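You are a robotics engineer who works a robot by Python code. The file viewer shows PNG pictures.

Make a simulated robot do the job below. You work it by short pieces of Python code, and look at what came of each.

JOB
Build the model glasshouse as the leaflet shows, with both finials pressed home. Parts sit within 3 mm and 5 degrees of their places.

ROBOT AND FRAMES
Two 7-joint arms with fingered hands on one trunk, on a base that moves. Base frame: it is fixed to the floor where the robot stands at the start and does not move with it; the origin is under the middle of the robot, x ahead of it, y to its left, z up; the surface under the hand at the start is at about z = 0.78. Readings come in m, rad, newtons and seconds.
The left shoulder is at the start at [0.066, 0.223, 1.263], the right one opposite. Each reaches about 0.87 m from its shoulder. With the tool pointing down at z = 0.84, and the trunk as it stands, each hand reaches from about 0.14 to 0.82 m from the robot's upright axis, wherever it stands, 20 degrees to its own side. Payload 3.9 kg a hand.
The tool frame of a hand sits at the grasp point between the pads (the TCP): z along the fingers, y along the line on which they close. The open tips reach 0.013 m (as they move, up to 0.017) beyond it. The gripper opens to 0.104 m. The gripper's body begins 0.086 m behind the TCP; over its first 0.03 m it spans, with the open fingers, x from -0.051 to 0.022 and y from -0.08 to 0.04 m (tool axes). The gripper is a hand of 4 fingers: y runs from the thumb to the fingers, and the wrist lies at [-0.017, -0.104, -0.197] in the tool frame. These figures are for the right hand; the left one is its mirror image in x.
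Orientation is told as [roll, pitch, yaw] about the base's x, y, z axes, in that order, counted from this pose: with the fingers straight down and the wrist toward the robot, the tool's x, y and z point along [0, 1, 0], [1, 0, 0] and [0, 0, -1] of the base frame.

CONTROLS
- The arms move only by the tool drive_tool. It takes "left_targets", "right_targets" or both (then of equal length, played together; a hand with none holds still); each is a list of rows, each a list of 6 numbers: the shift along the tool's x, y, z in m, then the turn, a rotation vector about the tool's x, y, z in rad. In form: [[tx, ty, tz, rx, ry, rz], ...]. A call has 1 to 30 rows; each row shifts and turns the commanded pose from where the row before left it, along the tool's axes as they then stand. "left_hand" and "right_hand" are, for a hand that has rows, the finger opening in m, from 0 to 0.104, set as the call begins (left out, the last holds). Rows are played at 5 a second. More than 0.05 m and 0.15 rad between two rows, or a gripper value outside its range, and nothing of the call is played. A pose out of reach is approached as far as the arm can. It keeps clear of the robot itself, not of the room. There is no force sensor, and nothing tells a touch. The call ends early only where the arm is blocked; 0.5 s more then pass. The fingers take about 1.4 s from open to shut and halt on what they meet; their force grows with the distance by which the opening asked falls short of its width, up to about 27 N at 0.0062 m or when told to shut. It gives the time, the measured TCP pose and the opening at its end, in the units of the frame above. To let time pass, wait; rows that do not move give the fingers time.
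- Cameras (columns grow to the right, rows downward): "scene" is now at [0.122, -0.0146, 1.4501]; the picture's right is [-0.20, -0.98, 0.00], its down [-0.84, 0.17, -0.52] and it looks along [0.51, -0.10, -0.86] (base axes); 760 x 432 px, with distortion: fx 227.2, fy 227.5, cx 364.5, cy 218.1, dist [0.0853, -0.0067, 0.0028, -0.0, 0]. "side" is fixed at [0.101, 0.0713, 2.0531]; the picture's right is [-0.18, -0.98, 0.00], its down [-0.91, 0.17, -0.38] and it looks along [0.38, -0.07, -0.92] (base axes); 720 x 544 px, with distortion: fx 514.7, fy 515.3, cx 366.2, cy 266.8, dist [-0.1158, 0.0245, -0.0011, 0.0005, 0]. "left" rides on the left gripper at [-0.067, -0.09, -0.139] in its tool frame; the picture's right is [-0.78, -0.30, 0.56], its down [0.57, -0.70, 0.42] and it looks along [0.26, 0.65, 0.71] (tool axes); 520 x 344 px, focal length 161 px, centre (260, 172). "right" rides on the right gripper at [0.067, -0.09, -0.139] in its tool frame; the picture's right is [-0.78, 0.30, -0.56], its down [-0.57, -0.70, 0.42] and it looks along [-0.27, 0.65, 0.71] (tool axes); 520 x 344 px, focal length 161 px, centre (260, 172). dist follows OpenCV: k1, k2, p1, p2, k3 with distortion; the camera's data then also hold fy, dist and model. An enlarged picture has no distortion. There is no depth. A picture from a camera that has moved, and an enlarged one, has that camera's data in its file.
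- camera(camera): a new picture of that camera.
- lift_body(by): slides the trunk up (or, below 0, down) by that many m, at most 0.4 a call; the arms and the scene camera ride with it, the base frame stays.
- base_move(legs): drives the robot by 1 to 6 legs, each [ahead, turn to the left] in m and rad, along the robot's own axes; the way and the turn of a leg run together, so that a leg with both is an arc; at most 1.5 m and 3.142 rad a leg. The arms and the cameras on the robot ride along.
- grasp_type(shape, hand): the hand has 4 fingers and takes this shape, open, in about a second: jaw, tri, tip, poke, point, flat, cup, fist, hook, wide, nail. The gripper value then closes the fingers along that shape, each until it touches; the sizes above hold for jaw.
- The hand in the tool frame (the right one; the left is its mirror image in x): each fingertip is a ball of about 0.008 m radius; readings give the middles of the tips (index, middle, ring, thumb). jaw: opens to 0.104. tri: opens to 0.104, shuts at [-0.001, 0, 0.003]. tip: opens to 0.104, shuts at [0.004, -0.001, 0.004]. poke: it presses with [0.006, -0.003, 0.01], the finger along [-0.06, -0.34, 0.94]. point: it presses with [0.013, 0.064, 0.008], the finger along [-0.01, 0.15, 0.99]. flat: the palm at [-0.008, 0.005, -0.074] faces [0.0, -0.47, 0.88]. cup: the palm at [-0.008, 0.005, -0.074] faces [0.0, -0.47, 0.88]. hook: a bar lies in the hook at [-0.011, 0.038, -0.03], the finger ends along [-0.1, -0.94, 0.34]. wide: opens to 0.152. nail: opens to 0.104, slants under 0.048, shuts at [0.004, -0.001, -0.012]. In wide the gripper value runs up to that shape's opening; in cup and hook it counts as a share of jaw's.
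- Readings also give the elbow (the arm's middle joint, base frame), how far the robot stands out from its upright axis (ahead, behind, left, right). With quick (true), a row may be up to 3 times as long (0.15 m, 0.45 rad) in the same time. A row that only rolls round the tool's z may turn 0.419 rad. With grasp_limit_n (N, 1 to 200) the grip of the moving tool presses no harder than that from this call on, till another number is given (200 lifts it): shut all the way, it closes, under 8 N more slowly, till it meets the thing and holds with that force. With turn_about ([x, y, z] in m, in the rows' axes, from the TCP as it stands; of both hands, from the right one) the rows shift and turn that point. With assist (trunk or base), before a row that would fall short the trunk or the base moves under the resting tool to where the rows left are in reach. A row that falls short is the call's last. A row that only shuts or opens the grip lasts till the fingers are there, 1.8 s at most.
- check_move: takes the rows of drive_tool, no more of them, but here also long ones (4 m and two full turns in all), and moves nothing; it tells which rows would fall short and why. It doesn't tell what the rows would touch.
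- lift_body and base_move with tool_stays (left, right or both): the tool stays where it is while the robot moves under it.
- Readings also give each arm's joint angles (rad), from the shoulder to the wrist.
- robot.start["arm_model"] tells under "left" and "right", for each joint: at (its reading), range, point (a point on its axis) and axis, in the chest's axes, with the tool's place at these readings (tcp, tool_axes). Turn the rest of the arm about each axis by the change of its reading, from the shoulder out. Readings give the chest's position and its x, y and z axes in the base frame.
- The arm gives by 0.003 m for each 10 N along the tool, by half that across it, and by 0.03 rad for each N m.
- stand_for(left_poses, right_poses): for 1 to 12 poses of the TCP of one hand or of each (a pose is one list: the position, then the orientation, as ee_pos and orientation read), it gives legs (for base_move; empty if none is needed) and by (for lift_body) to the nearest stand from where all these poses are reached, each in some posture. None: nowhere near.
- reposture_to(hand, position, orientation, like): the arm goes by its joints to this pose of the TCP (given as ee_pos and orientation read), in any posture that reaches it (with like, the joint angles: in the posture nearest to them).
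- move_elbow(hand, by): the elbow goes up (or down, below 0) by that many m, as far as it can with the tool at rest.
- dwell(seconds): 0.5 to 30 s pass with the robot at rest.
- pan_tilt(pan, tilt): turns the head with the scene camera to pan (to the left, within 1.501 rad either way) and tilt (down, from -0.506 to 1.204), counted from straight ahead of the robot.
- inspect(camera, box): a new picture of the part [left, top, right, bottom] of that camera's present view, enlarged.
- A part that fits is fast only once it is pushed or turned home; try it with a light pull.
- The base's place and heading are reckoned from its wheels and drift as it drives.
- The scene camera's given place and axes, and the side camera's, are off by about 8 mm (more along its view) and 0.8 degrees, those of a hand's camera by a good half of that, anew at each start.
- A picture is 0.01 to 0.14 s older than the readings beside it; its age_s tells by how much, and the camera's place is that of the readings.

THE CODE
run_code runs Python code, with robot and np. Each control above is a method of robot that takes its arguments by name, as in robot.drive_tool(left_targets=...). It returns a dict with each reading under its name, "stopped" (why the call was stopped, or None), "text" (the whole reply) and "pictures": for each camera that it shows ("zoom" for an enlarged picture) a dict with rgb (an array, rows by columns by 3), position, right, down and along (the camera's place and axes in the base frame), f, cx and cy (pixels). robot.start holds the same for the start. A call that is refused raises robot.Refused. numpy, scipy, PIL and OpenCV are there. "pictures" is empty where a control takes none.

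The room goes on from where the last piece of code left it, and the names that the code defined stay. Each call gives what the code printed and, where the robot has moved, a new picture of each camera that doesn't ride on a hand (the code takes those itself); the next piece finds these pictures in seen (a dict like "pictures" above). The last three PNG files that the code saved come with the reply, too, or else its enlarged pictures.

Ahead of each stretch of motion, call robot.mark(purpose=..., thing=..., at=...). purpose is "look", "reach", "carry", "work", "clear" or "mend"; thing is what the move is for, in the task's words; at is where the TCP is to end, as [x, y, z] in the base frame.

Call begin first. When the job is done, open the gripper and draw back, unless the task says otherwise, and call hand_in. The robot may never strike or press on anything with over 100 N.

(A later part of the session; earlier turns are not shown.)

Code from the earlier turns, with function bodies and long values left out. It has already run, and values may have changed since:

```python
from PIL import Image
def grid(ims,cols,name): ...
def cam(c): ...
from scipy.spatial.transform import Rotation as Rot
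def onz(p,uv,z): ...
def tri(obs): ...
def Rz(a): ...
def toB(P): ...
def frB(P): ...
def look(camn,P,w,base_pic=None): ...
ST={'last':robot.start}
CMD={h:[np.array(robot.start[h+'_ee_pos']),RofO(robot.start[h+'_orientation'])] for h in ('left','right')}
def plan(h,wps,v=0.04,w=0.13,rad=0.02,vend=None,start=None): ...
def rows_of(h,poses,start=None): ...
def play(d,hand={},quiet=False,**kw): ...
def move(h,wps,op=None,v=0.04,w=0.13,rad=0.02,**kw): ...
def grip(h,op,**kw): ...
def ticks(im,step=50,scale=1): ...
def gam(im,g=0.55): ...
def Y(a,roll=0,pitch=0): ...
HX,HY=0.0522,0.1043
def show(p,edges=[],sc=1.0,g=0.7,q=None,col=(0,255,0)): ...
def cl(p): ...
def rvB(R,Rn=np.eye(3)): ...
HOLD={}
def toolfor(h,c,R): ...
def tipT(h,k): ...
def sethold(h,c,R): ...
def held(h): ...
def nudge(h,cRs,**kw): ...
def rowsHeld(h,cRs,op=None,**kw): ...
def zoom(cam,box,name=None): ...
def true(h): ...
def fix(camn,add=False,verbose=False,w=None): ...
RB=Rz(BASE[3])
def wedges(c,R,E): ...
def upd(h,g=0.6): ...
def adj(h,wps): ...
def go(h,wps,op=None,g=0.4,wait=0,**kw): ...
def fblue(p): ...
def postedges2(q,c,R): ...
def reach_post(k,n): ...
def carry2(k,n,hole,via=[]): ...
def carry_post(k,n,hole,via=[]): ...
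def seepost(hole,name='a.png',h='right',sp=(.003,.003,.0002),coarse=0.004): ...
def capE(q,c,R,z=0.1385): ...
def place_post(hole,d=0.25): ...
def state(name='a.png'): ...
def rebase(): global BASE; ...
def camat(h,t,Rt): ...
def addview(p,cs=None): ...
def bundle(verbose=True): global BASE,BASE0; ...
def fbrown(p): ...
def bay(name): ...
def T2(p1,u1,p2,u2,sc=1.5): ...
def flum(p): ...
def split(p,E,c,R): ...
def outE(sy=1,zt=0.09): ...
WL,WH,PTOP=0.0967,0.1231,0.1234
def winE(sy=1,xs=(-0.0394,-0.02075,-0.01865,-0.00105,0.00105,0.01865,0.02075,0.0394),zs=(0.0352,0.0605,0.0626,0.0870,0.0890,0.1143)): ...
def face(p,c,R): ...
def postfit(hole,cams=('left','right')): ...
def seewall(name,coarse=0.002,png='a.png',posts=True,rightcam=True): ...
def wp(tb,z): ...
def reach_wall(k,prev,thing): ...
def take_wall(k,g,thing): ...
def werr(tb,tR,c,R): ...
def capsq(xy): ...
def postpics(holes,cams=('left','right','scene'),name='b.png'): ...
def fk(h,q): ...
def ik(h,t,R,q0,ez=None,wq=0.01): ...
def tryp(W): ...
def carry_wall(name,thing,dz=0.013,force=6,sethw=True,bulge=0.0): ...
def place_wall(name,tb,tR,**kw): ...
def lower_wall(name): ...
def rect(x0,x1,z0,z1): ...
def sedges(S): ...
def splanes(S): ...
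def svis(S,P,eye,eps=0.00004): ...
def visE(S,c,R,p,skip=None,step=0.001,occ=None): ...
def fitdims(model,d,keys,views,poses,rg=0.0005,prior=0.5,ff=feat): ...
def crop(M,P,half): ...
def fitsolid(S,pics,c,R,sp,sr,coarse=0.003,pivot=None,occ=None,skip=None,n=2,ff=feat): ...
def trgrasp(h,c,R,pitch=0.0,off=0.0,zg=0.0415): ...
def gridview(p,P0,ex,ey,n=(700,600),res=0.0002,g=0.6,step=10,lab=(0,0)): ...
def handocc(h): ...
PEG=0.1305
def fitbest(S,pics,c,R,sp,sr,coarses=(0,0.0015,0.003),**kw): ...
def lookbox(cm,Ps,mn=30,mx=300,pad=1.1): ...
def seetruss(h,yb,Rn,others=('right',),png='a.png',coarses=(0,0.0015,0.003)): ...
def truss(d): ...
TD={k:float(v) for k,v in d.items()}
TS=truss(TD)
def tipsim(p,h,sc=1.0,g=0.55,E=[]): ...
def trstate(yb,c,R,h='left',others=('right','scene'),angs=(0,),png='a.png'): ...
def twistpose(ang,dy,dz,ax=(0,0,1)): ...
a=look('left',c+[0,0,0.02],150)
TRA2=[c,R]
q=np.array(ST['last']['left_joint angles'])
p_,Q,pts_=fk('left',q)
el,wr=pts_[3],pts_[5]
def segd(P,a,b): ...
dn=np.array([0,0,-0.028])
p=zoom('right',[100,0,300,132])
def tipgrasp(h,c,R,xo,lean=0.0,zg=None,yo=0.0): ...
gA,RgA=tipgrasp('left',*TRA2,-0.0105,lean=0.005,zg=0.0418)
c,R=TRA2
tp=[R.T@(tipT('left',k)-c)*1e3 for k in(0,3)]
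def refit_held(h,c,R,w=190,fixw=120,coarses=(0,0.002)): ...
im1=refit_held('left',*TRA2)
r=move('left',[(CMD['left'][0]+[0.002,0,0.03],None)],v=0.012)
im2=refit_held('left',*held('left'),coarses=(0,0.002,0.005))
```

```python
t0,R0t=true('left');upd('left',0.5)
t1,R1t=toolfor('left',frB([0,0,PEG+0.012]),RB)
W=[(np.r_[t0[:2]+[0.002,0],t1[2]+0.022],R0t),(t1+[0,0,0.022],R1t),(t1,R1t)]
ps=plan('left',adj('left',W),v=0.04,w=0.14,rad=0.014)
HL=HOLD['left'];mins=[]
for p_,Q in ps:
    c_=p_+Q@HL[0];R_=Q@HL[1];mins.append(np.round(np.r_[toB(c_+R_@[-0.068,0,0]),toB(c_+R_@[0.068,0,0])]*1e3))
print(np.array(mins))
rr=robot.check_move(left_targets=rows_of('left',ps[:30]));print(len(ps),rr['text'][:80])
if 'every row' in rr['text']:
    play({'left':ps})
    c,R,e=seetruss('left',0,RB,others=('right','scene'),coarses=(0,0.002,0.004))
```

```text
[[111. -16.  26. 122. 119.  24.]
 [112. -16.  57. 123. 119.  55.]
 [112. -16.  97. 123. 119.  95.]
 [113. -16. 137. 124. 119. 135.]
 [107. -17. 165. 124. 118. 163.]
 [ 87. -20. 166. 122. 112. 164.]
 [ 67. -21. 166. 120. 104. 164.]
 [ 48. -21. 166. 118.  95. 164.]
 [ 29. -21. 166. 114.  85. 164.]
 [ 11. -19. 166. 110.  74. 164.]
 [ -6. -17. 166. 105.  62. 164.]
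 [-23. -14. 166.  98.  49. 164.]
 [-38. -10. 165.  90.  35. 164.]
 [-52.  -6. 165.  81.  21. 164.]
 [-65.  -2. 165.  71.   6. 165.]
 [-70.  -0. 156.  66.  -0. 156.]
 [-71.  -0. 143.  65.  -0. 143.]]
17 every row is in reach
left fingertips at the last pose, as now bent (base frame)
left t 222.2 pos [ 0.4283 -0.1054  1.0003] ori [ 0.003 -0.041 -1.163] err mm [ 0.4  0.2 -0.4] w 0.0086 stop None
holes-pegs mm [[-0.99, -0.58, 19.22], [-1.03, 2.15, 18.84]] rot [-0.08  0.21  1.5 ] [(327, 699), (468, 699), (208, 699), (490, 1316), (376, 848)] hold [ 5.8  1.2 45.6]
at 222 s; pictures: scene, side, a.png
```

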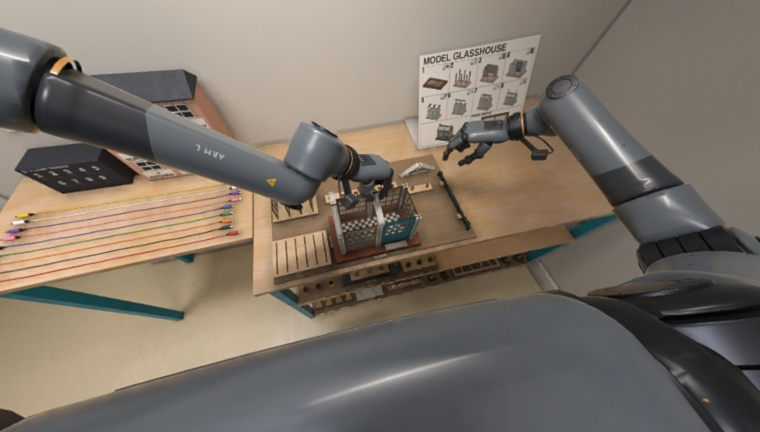

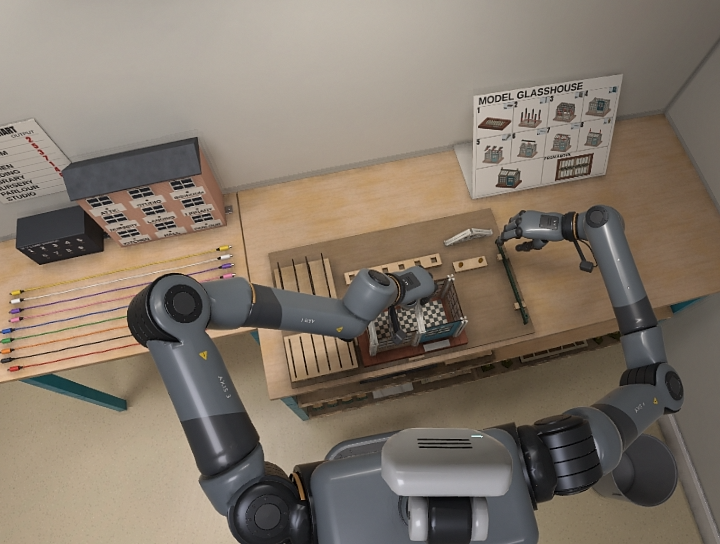

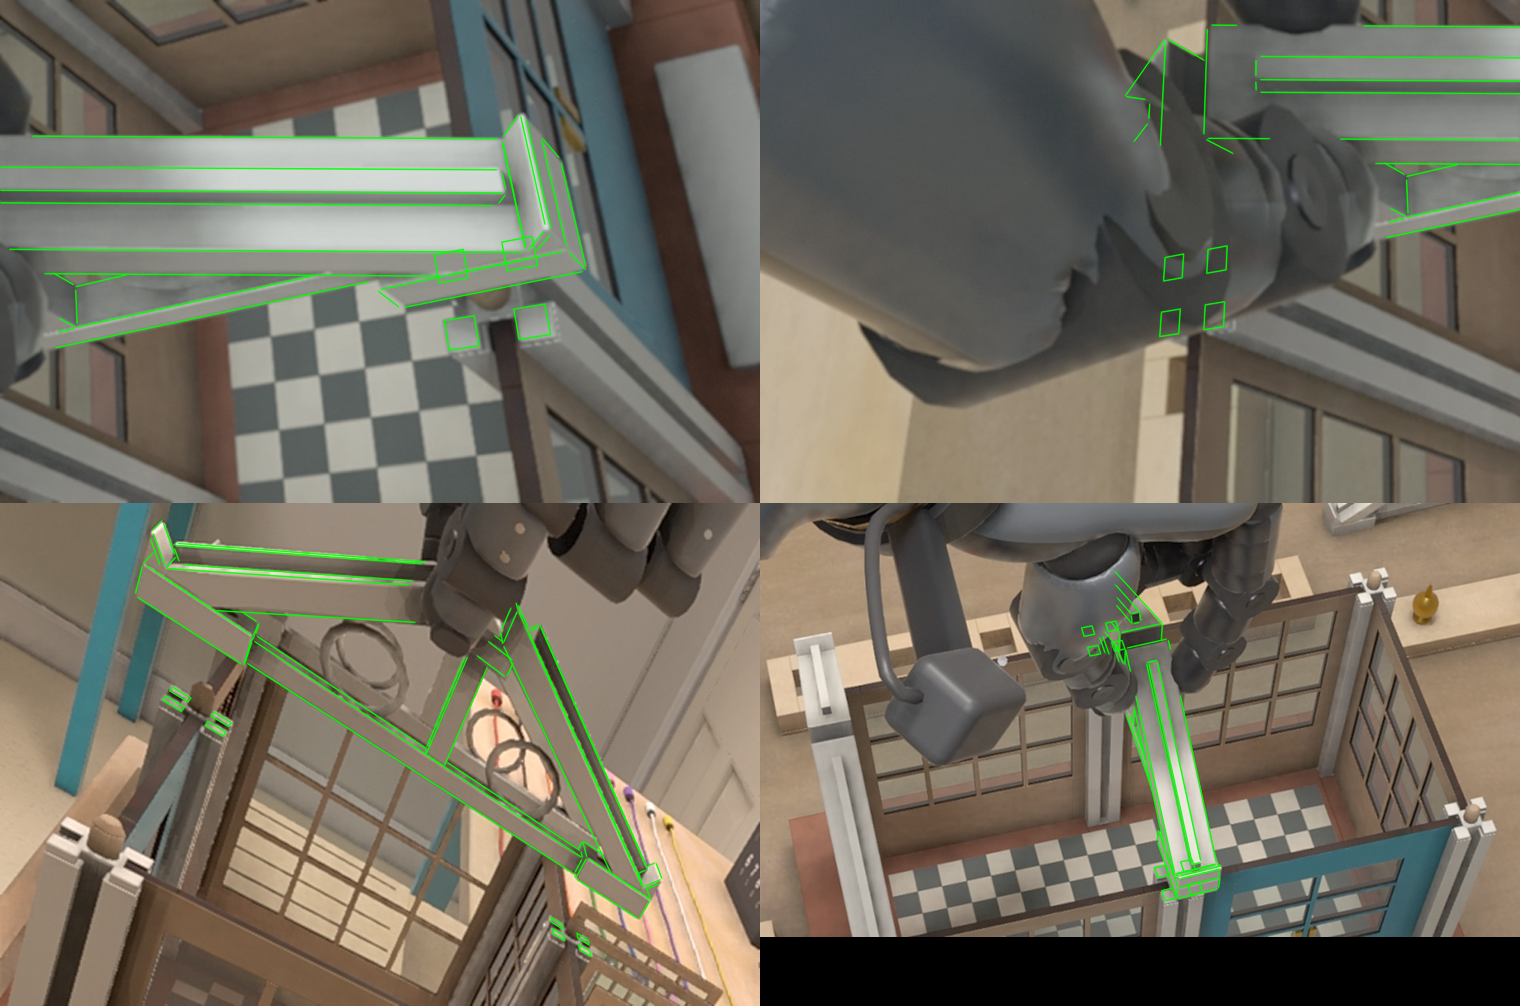

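```python
def place_truss(h,yb,Rn,others):
    r=nudge(h,[(frB([0,yb,PEG+0.007]),Rn),(frB([0,yb,PEG+0.0022]),Rn)],v=0.004,w=0.05,rad=0.001,quiet=True)
    c,R,e=seetruss(h,yb,Rn,others=others,coarses=(0,0.0015))
    if np.abs(e[:,:2]).max()>0.0017 or e[:,2].min()<0.0075: print('check');return False
    z0=(true(h)[0]-CMD[h][0])[2]
    r=rowsHeld(h,[(frB([0,yb,PTOP+z_]),Rn) for z_ in (0.0084,0.007,0.005,0.003)],quiet=True)
    c,R,e=seetruss(h,yb,Rn,others=others,coarses=(0,0.0015));lag=(true(h)[0]-CMD[h][0])[2]-z0;print('lag',lag*1e3)
    if e[:,2].max()>0.0042 or np.abs(e[:,:2]).max()>0.0015: print('check');return False
    dz=e[:,2].mean()-0.0003
    r=play({h:[(CMD[h][0]+[0,0,-dz*k_],CMD[h][1]) for k_ in(0.6,1)]},quiet=True)
    c,R,e=seetruss(h,yb,Rn,others=others,coarses=(0,));print('lag',((true(h)[0]-CMD[h][0])[2]-z0)*1e3)
    return e[:,2].max()<0.0013
ok=place_truss('left',0,RB,('right','scene'));print(ok)
```

```text
holes-pegs mm [[-0.88, -0.58, 10.1], [-0.9, 1.21, 9.22]] rot [-0.64  0.45  0.99] [(313, 697), (428, 697), (204, 697), (434, 1295), (413, 852)] hold [ 5.2  0.8 45.4]
holes-pegs mm [[0.56, 0.56, 3.19], [0.56, 0.55, 3.06]] rot [ 0.13  0.07 -0.01] [(325, 690), (404, 690), (185, 690), (451, 1297), (394, 840)] hold [ 5.1  0.8 45.3]
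lag 0.03312516365427953
holes-pegs mm [[0.04, 0.44, 0.59], [0.04, 0.39, 0.83]] rot [ 0.11 -0.13 -0.03] [(307, 693), (439, 693), (194, 693), (480, 1295), (418, 842)] hold [ 5.1  0.9 45.4]
lag 0.48721194797229916
True
at 225 s; pictures: scene, side, a.png
```

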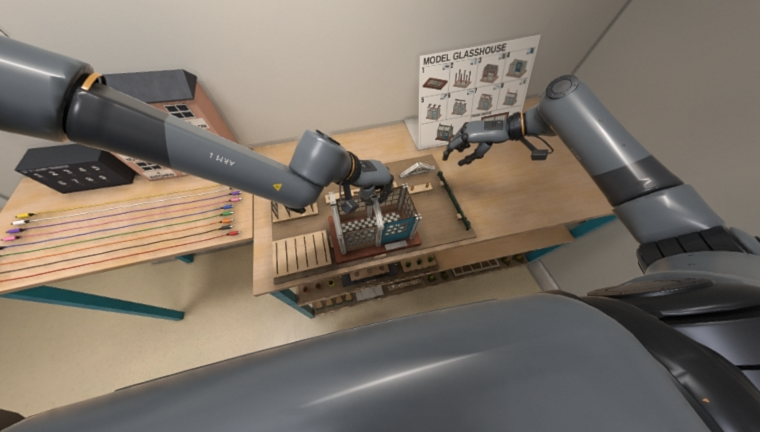

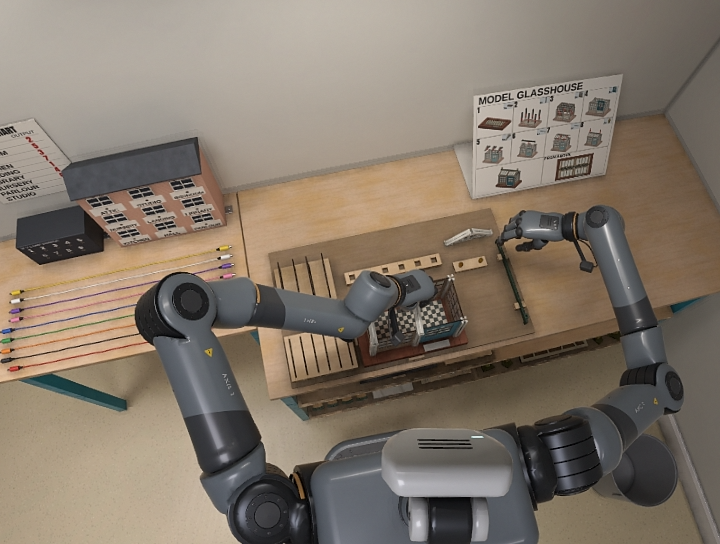

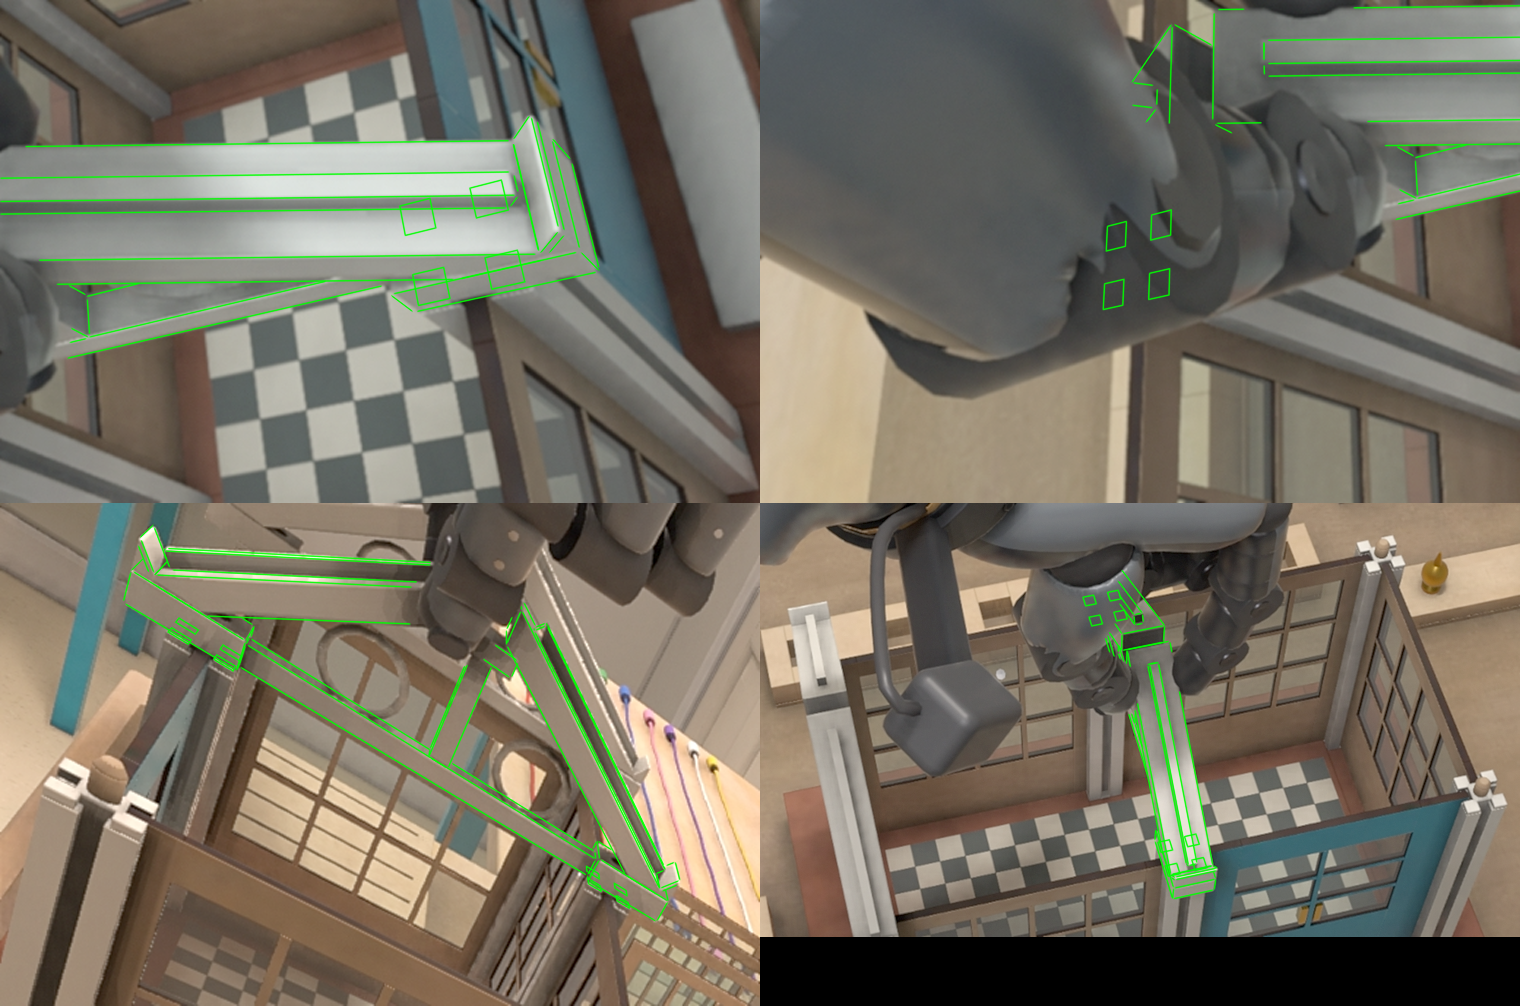

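```python
robot.mark(purpose='clear',thing='truss',at=(true('left')[0]+[0,0,0.03]).tolist())
r=grip('left',0.026)
c,R=trstate(0,frB([0,0,PTOP+0.0005]),RB,angs=(0,))
sp_=dict(cam('side'));sp_['cam']='side'
z=zoom('side',[440,130,640,280]);sv_=ticks(gam(z['rgb'],0.8),50,1.5);Image.fromarray(sv_).save('b.png');ZL=z
```

```text
left t 226.9 pos [ 0.4313 -0.105   0.9817] ori [ 0.019 -0.031 -1.203] err mm [1.9 1.9 0.3] w 0.0261 stop None
truss-nominal [0.0283 0.4793 0.7664] rot [-0.035  -0.1391 -0.0318] [(351, 815), (461, 815), (276, 815), (517, 1266), (466, 925)]
thumb in truss frame [-13.5316  21.3536  41.3575] tips [[-0.009, 0.0198, 0.004], [0.0118, -0.0033, -0.0463], [0.0307, -0.0076, -0.0554], [-0.0001, -0.0223, 0.003]] true-cmd [ 1.7485  1.4583 -0.1331]
at 227 s; pictures: scene, side, a.png, b.png
```

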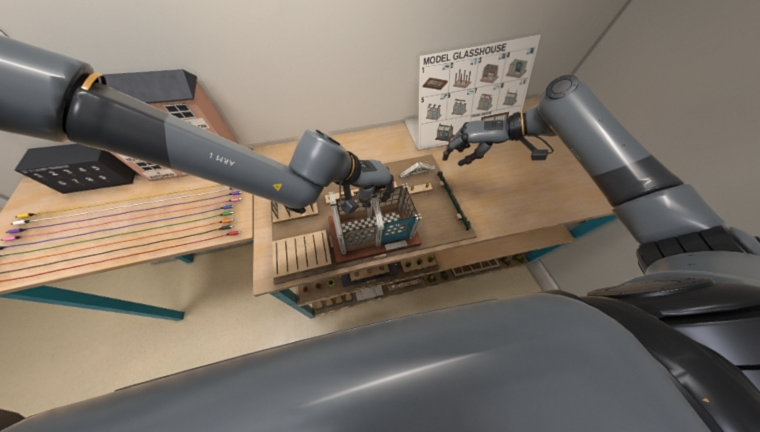

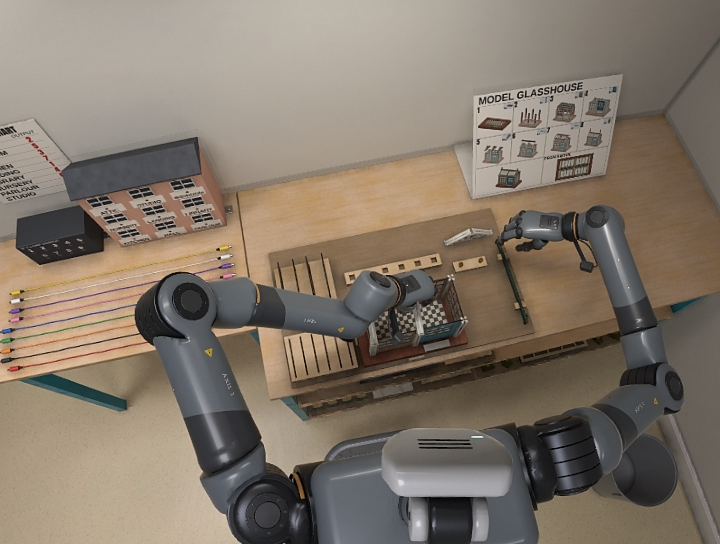

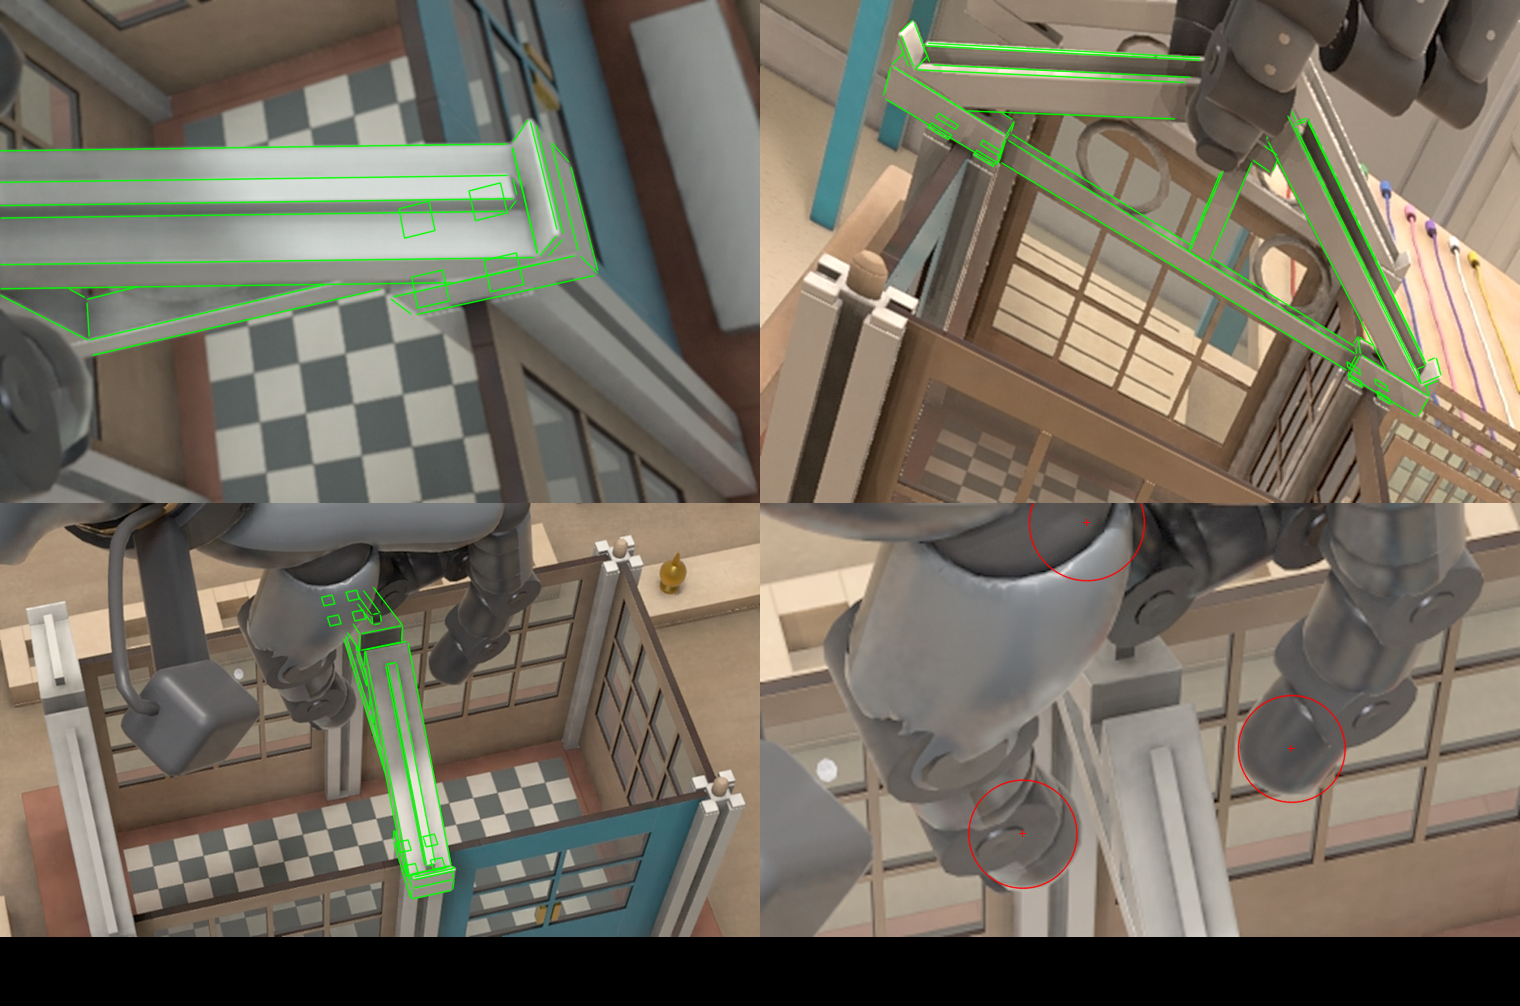

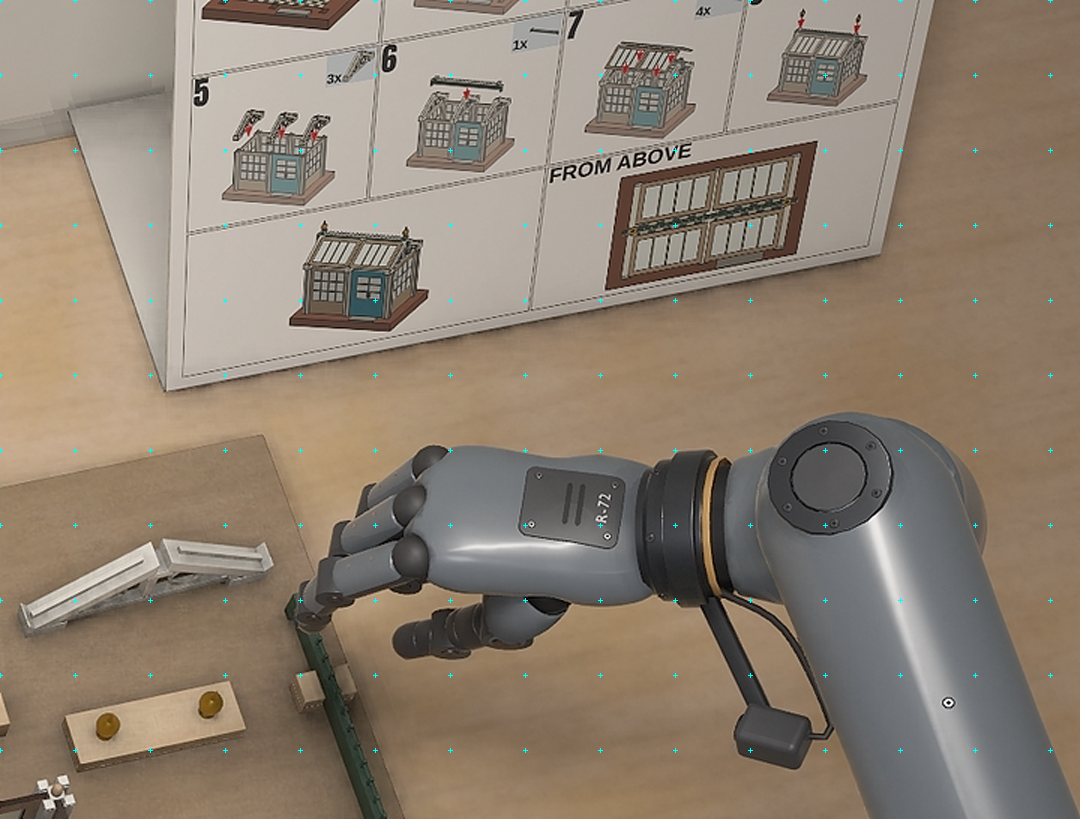

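```python
print(onz(cl(ZL),np.array([166,391])/1.5,0.790),onz(cl(ZL),np.array([881,255])/1.5,0.790))
fix('right',w=110);fix('side');fix('scene');fix('left')
RG={}
for nm,P in (('near',[0.385,-0.385,0.81]),('mid',[0.49,-0.39,0.81]),('far',[0.595,-0.395,0.81])):
    RG[nm,'right']=look('right',P,150 if nm!='near' else 150);RG[nm,'scene']=look('scene',P,48);RG[nm,'side']=look('side',P,66);RG[nm,'left']=look('left',P,60)
for nm,f_ in (('near','a.png'),('mid','b.png'),('far','c.png')):
    grid([show(RG[nm,cm],[],760/RG[nm,cm]['rgb'].shape[1],g=0.55) for cm in('right','left','scene','side')],2,f_)
```

```text
[ 0.7647 -0.3628  0.79  ] [ 0.7776 -0.7814  0.79  ]
at 227 s; pictures: a.png, b.png, c.png
```

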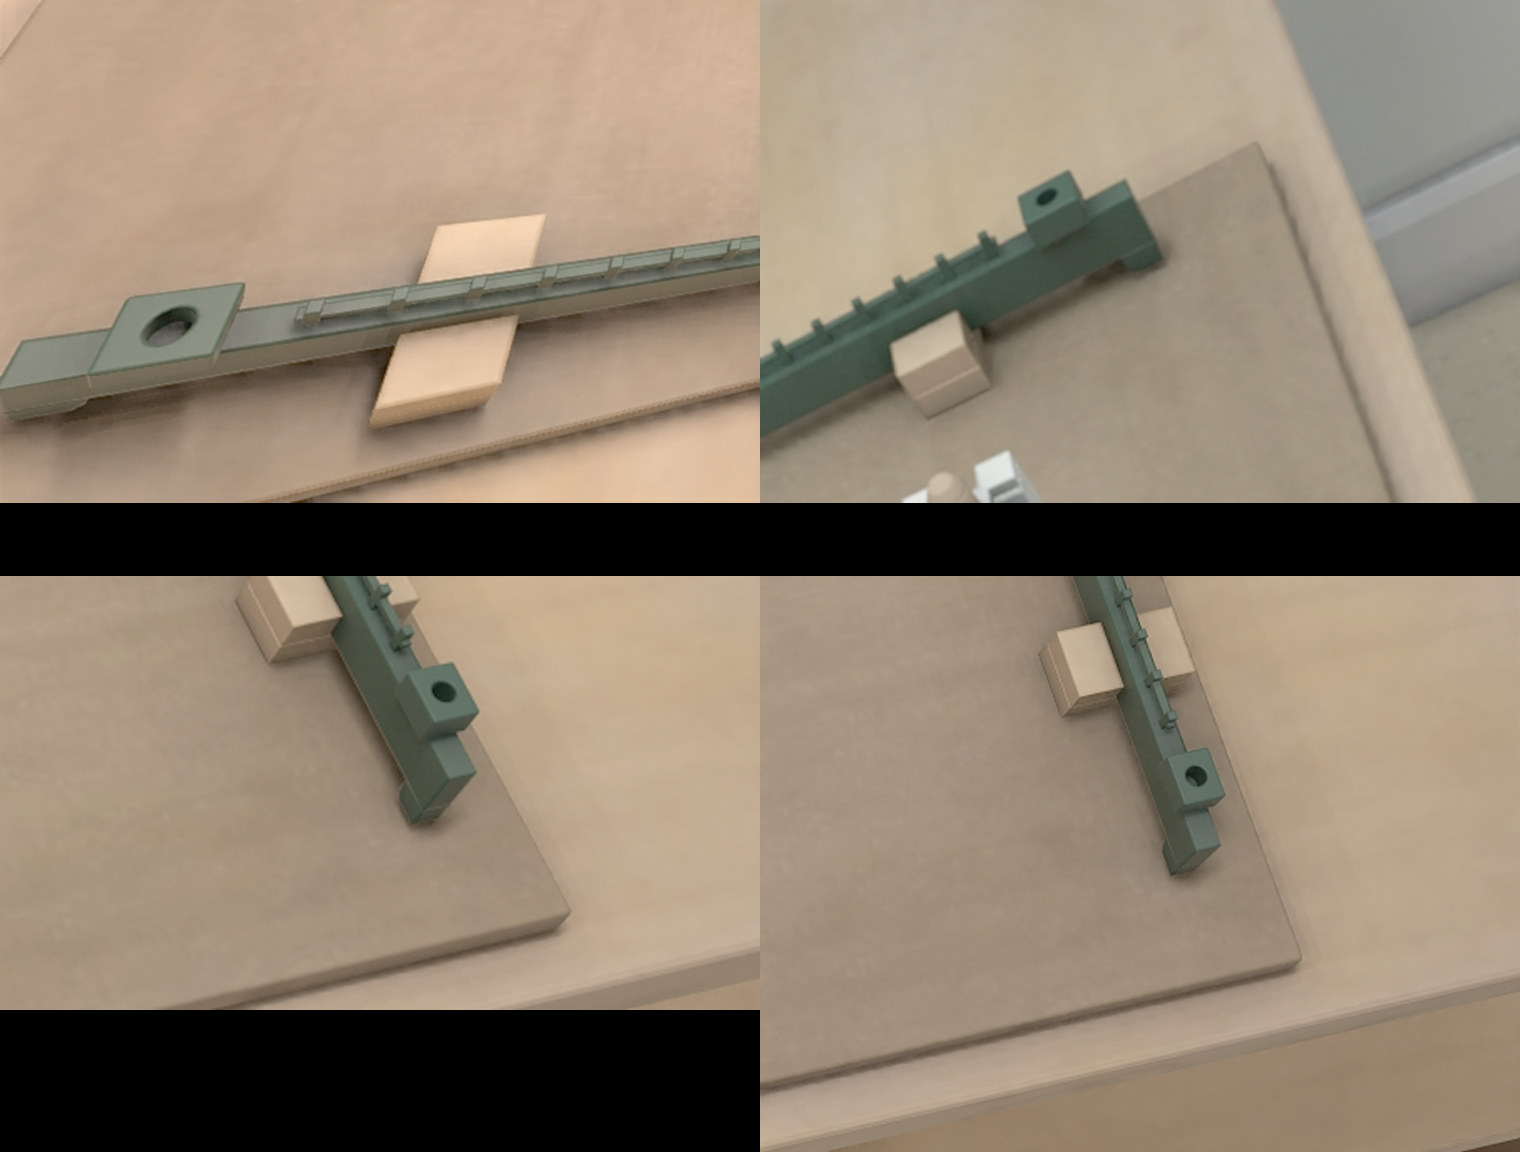

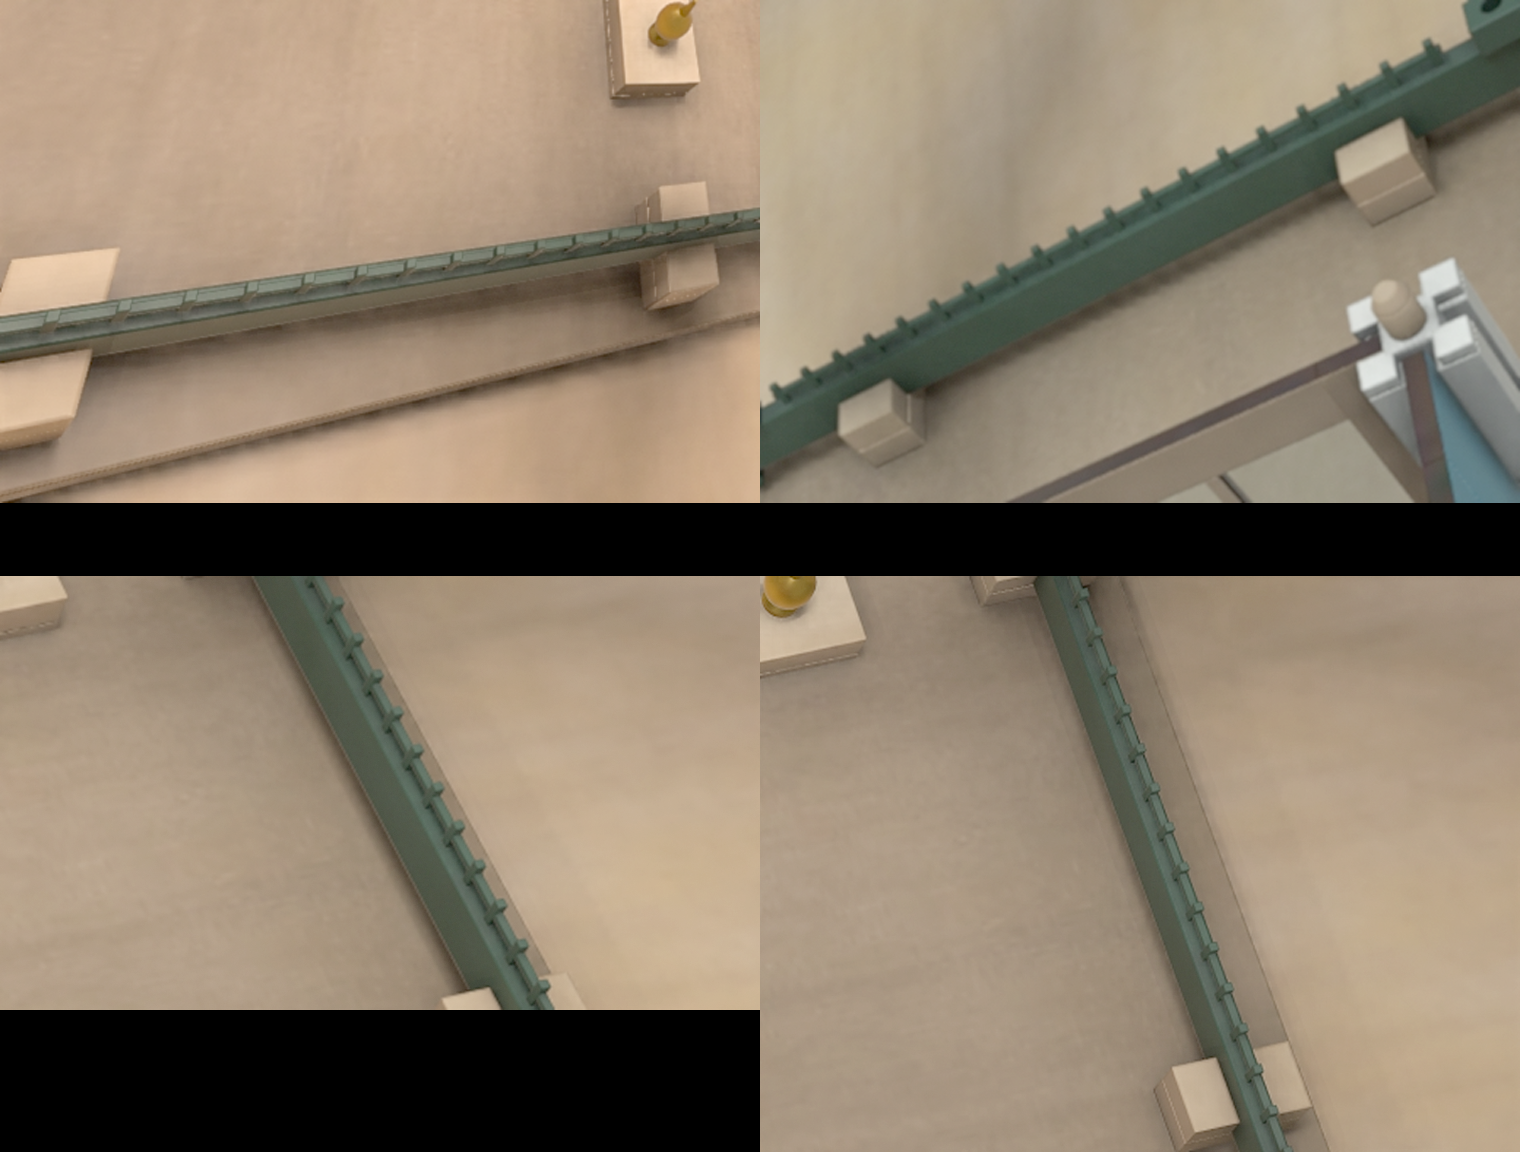

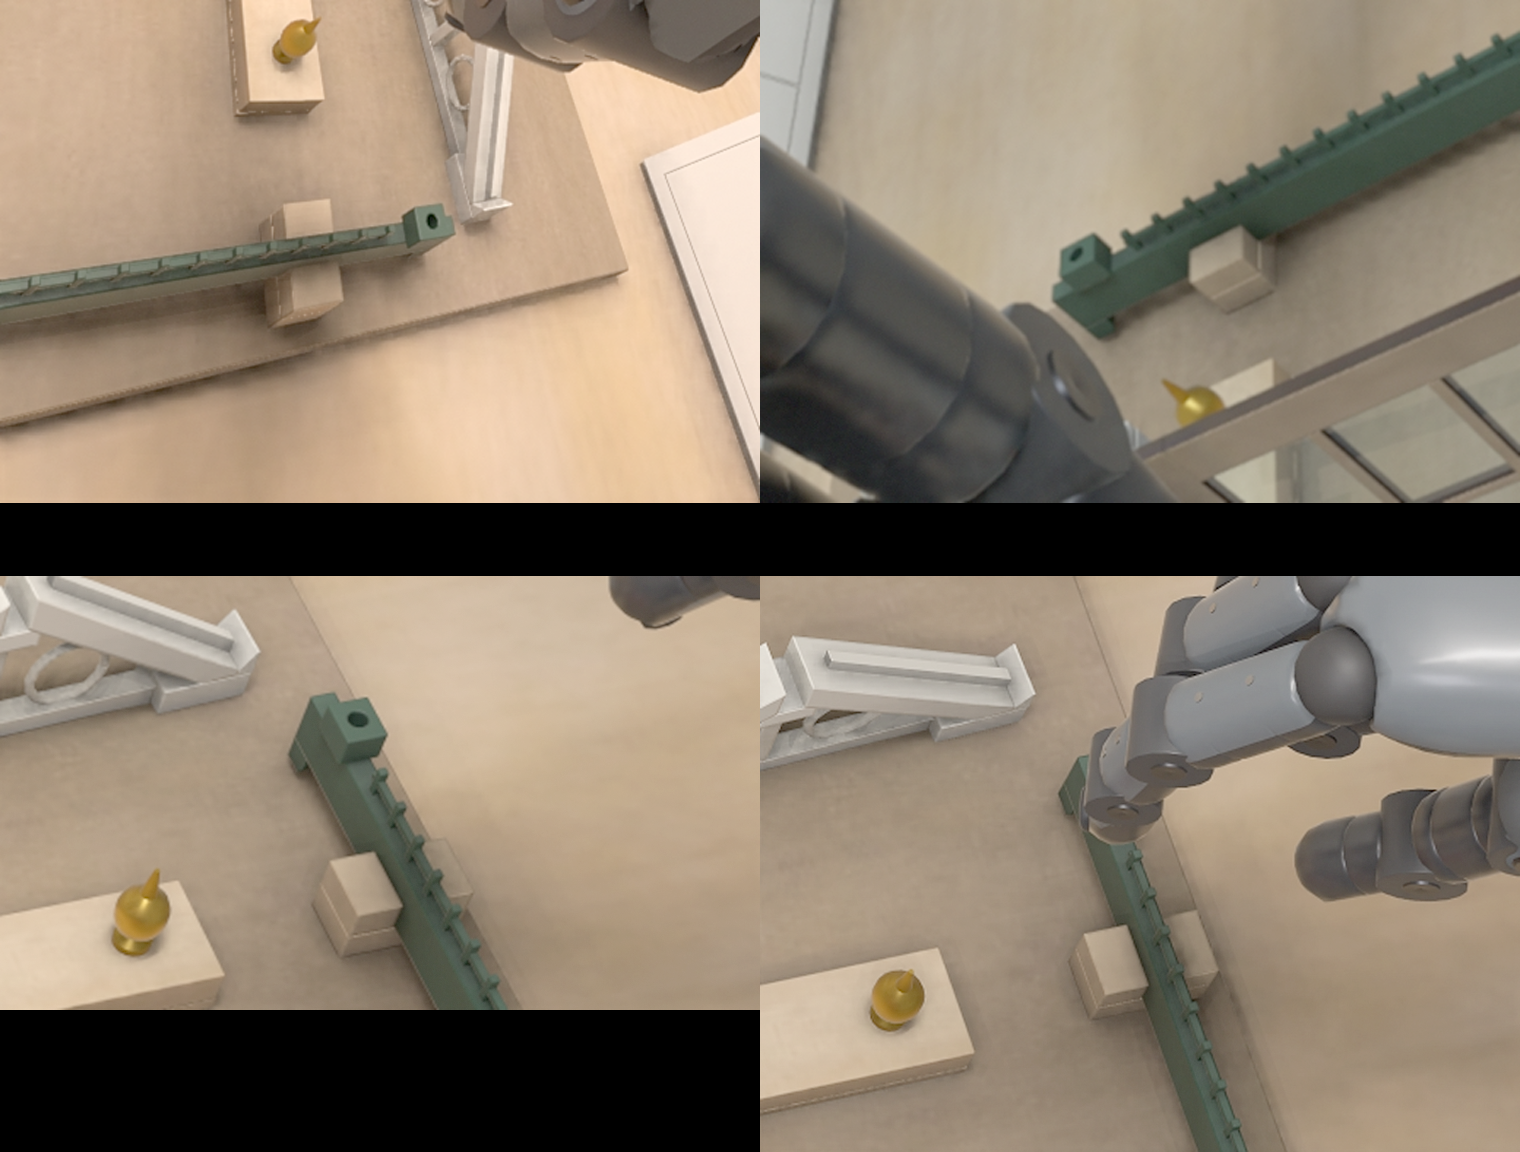

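```python
OFF={'right':(0,0),'left':(760,0),'scene':(0,576),'side':(760,576)}
def triP(nm,**kw):
    obs=[(cl(RG[nm,cm]),(np.array(uv,float)-OFF[cm])*RG[nm,cm]['rgb'].shape[1]/760) for cm,uv in kw.items()]
    X,e=tri(obs);return X,np.round(np.array(e)*1e3,2)
Q={}
Q['holeN']=triP('near',right=(170,327),left=(1046,197),scene=(443,691),side=(1196,776))
Q['holeF']=triP('far',right=(432,220),left=(1077,254),scene=(358,719))
Q['bN_l_out']=triP('near',right=(127,297),left=(1081,197),scene=(436,722),side=(1187,802))
Q['bN_l_in']=triP('near',right=(244,283),left=(1030,222),scene=(411,671),side=(1171,756))
Q['bN_r_in']=triP('near',right=(215,355),left=(1019,195),scene=(453,662),side=(1207,748))
Q['bN_r_out']=triP('near',right=(92,374),left=(1070,171),scene=(479,711),side=(1224,794))
Q['endN_l']=triP('near',right=(22,341),left=(1131,193),scene=(447,776),side=(1196,851))
Q['endN_r']=triP('near',left=(1126,180),scene=(475,769),side=(1220,845))
Q['lugN_out']=triP('near',left=(1163,258),scene=(414,825),side=(1175,876))
Q['lugN_in']=triP('near',left=(1135,271),scene=(400,797),side=(1163,850))
Q['beamN_bot']=triP('near',left=(1154,240),scene=(420,814))
Q['bN_l_out_bot']=triP('near',left=(1089,220),scene=(426,741))
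Q['endF_l']=triP('far',left=(1054,301),scene=(312,697))
Q['restN']=triP('near',right=(437,226),left=(967,345),scene=(292,627),side=(1077,698))
a_,b_=Q['holeN'][0],Q['holeF'][0];ux=(b_-a_)/np.linalg.norm(b_-a_);uy=np.cross([0,0,1],ux);uy/=np.linalg.norm(uy);Rr=np.c_[ux,uy,np.cross(ux,uy)];o=(a_+b_)/2
print(toB(o),np.degrees(rvB(Rr)))
for k,(X,e) in Q.items(): print(k,np.round(Rr.T@(X-o)*1e3,1),e)
```

```text
[ 0.0544 -0.2926  0.0074] [ 0.0001 -0.091   0.0749]
holeN [-104.8   -0.    -0. ] [0.39 0.08 0.54 0.16]
holeF [104.8  -0.   -0. ] [0.14 0.39 0.28]
bN_l_out [-110.8    4.7    0.1] [0.26 0.76 0.4  0.93]
bN_l_in [-99.5   4.4   0.2] [0.15 0.96 0.58 0.65]
bN_r_in [-99.1  -4.9  -0.2] [0.18 0.48 0.42 0.07]
bN_r_out [-110.4   -4.7   -0.4] [0.2  0.38 0.32 0.38]
endN_l [-119.7    3.1   -7.3] [0.47 0.42 0.94 0.11]
endN_r [-119.4   -2.6   -7.7] [0.43 0.58 0.36]
lugN_out [-119.6    1.9  -28.4] [0.12 0.57 0.46]
lugN_in [-113.5    2.7  -27.3] [0.14 0.33 0.26]
beamN_bot [-120.3    4.9  -20.2] [0.33 0.33]
bN_l_out_bot [-110.7    4.    -7.6] [0.16 0.16]
endF_l [119.5   2.6  -8.3] [0.44 0.44]
restN [-77.9  14.3 -14.4] [0.3  0.33 0.5  0.1 ]
at 227 s; pictures: none, as the robot has not moved
```

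```python
RD=dict(L=119.6,w=2.7,h=15.0,bx=104.8,bl=5.6,bw=4.7,bh=7.6,lg=5.5,li=113.0)
def ridge(d):
    half=[(rect(d['bx']-d['bl'],d['bx']+d['bl'],d['h'],d['h']+d['bh']),d['bw']),(rect(d['li'],d['L'],-d['lg'],0),d['w'])]
    P=[(rect(-d['L'],d['L'],0,d['h']),d['w'])]+half+[([(-x,z) for x,z in p][::-1],w) for p,w in half]
    return [(np.array(p)*1e-3,-w*1e-3,w*1e-3) for p,w in P]
Rr=RB@Rz(rvB(Rr)[2]);cR=o-[0,0,0.0226]
d=dict(RD);poses=[[cR,Rr]]
views=[(RG[n_,cm],0) for n_ in('near','mid','far') for cm in('right','left','scene','side') if not(n_=='far' and cm=='side')]
for rg in (0.001,0.0008,0.0006,0.0005): d,poses=fitdims(ridge,d,list(RD),views,poses,rg=rg,prior=0.6)
print({k:round(float(v),2) for k,v in d.items()},toB(poses[0][0])*1e3,np.degrees(rvB(poses[0][1])))
S=ridge(d);c,R=poses[0]
grid([show(p,wedges(c,R,visE(S,c,R,p)),760/p['rgb'].shape[1],g=0.55,q=cl(p)) for p in [RG['near',cm] for cm in('right','left','scene','side')]+[RG['far','left'],RG['far','scene']]],2,'a.png')
ims=[]
for n_,x_ in (('near',-0.095),('mid',0),('far',0.095)):
    ims.append(gridview(RG[n_,'left'],c+R@[x_,0.0027,0.01],R[:,0],-R[:,2],n=(700,400),res=0.0001,g=0.5,step=5,lab=(int(x_*1e3),10)))
grid(ims,2,'b.png')
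```

```text
{'L': 119.76, 'w': 3.07, 'h': 13.21, 'bx': 105.04, 'bl': 5.78, 'bw': 4.75, 'bh': 7.89, 'lg': 6.18, 'li': 112.52} [  54.489  -292.9993  -14.2212] [-0.7715  0.0205  0.0178]
at 227 s; pictures: a.png, b.png
```

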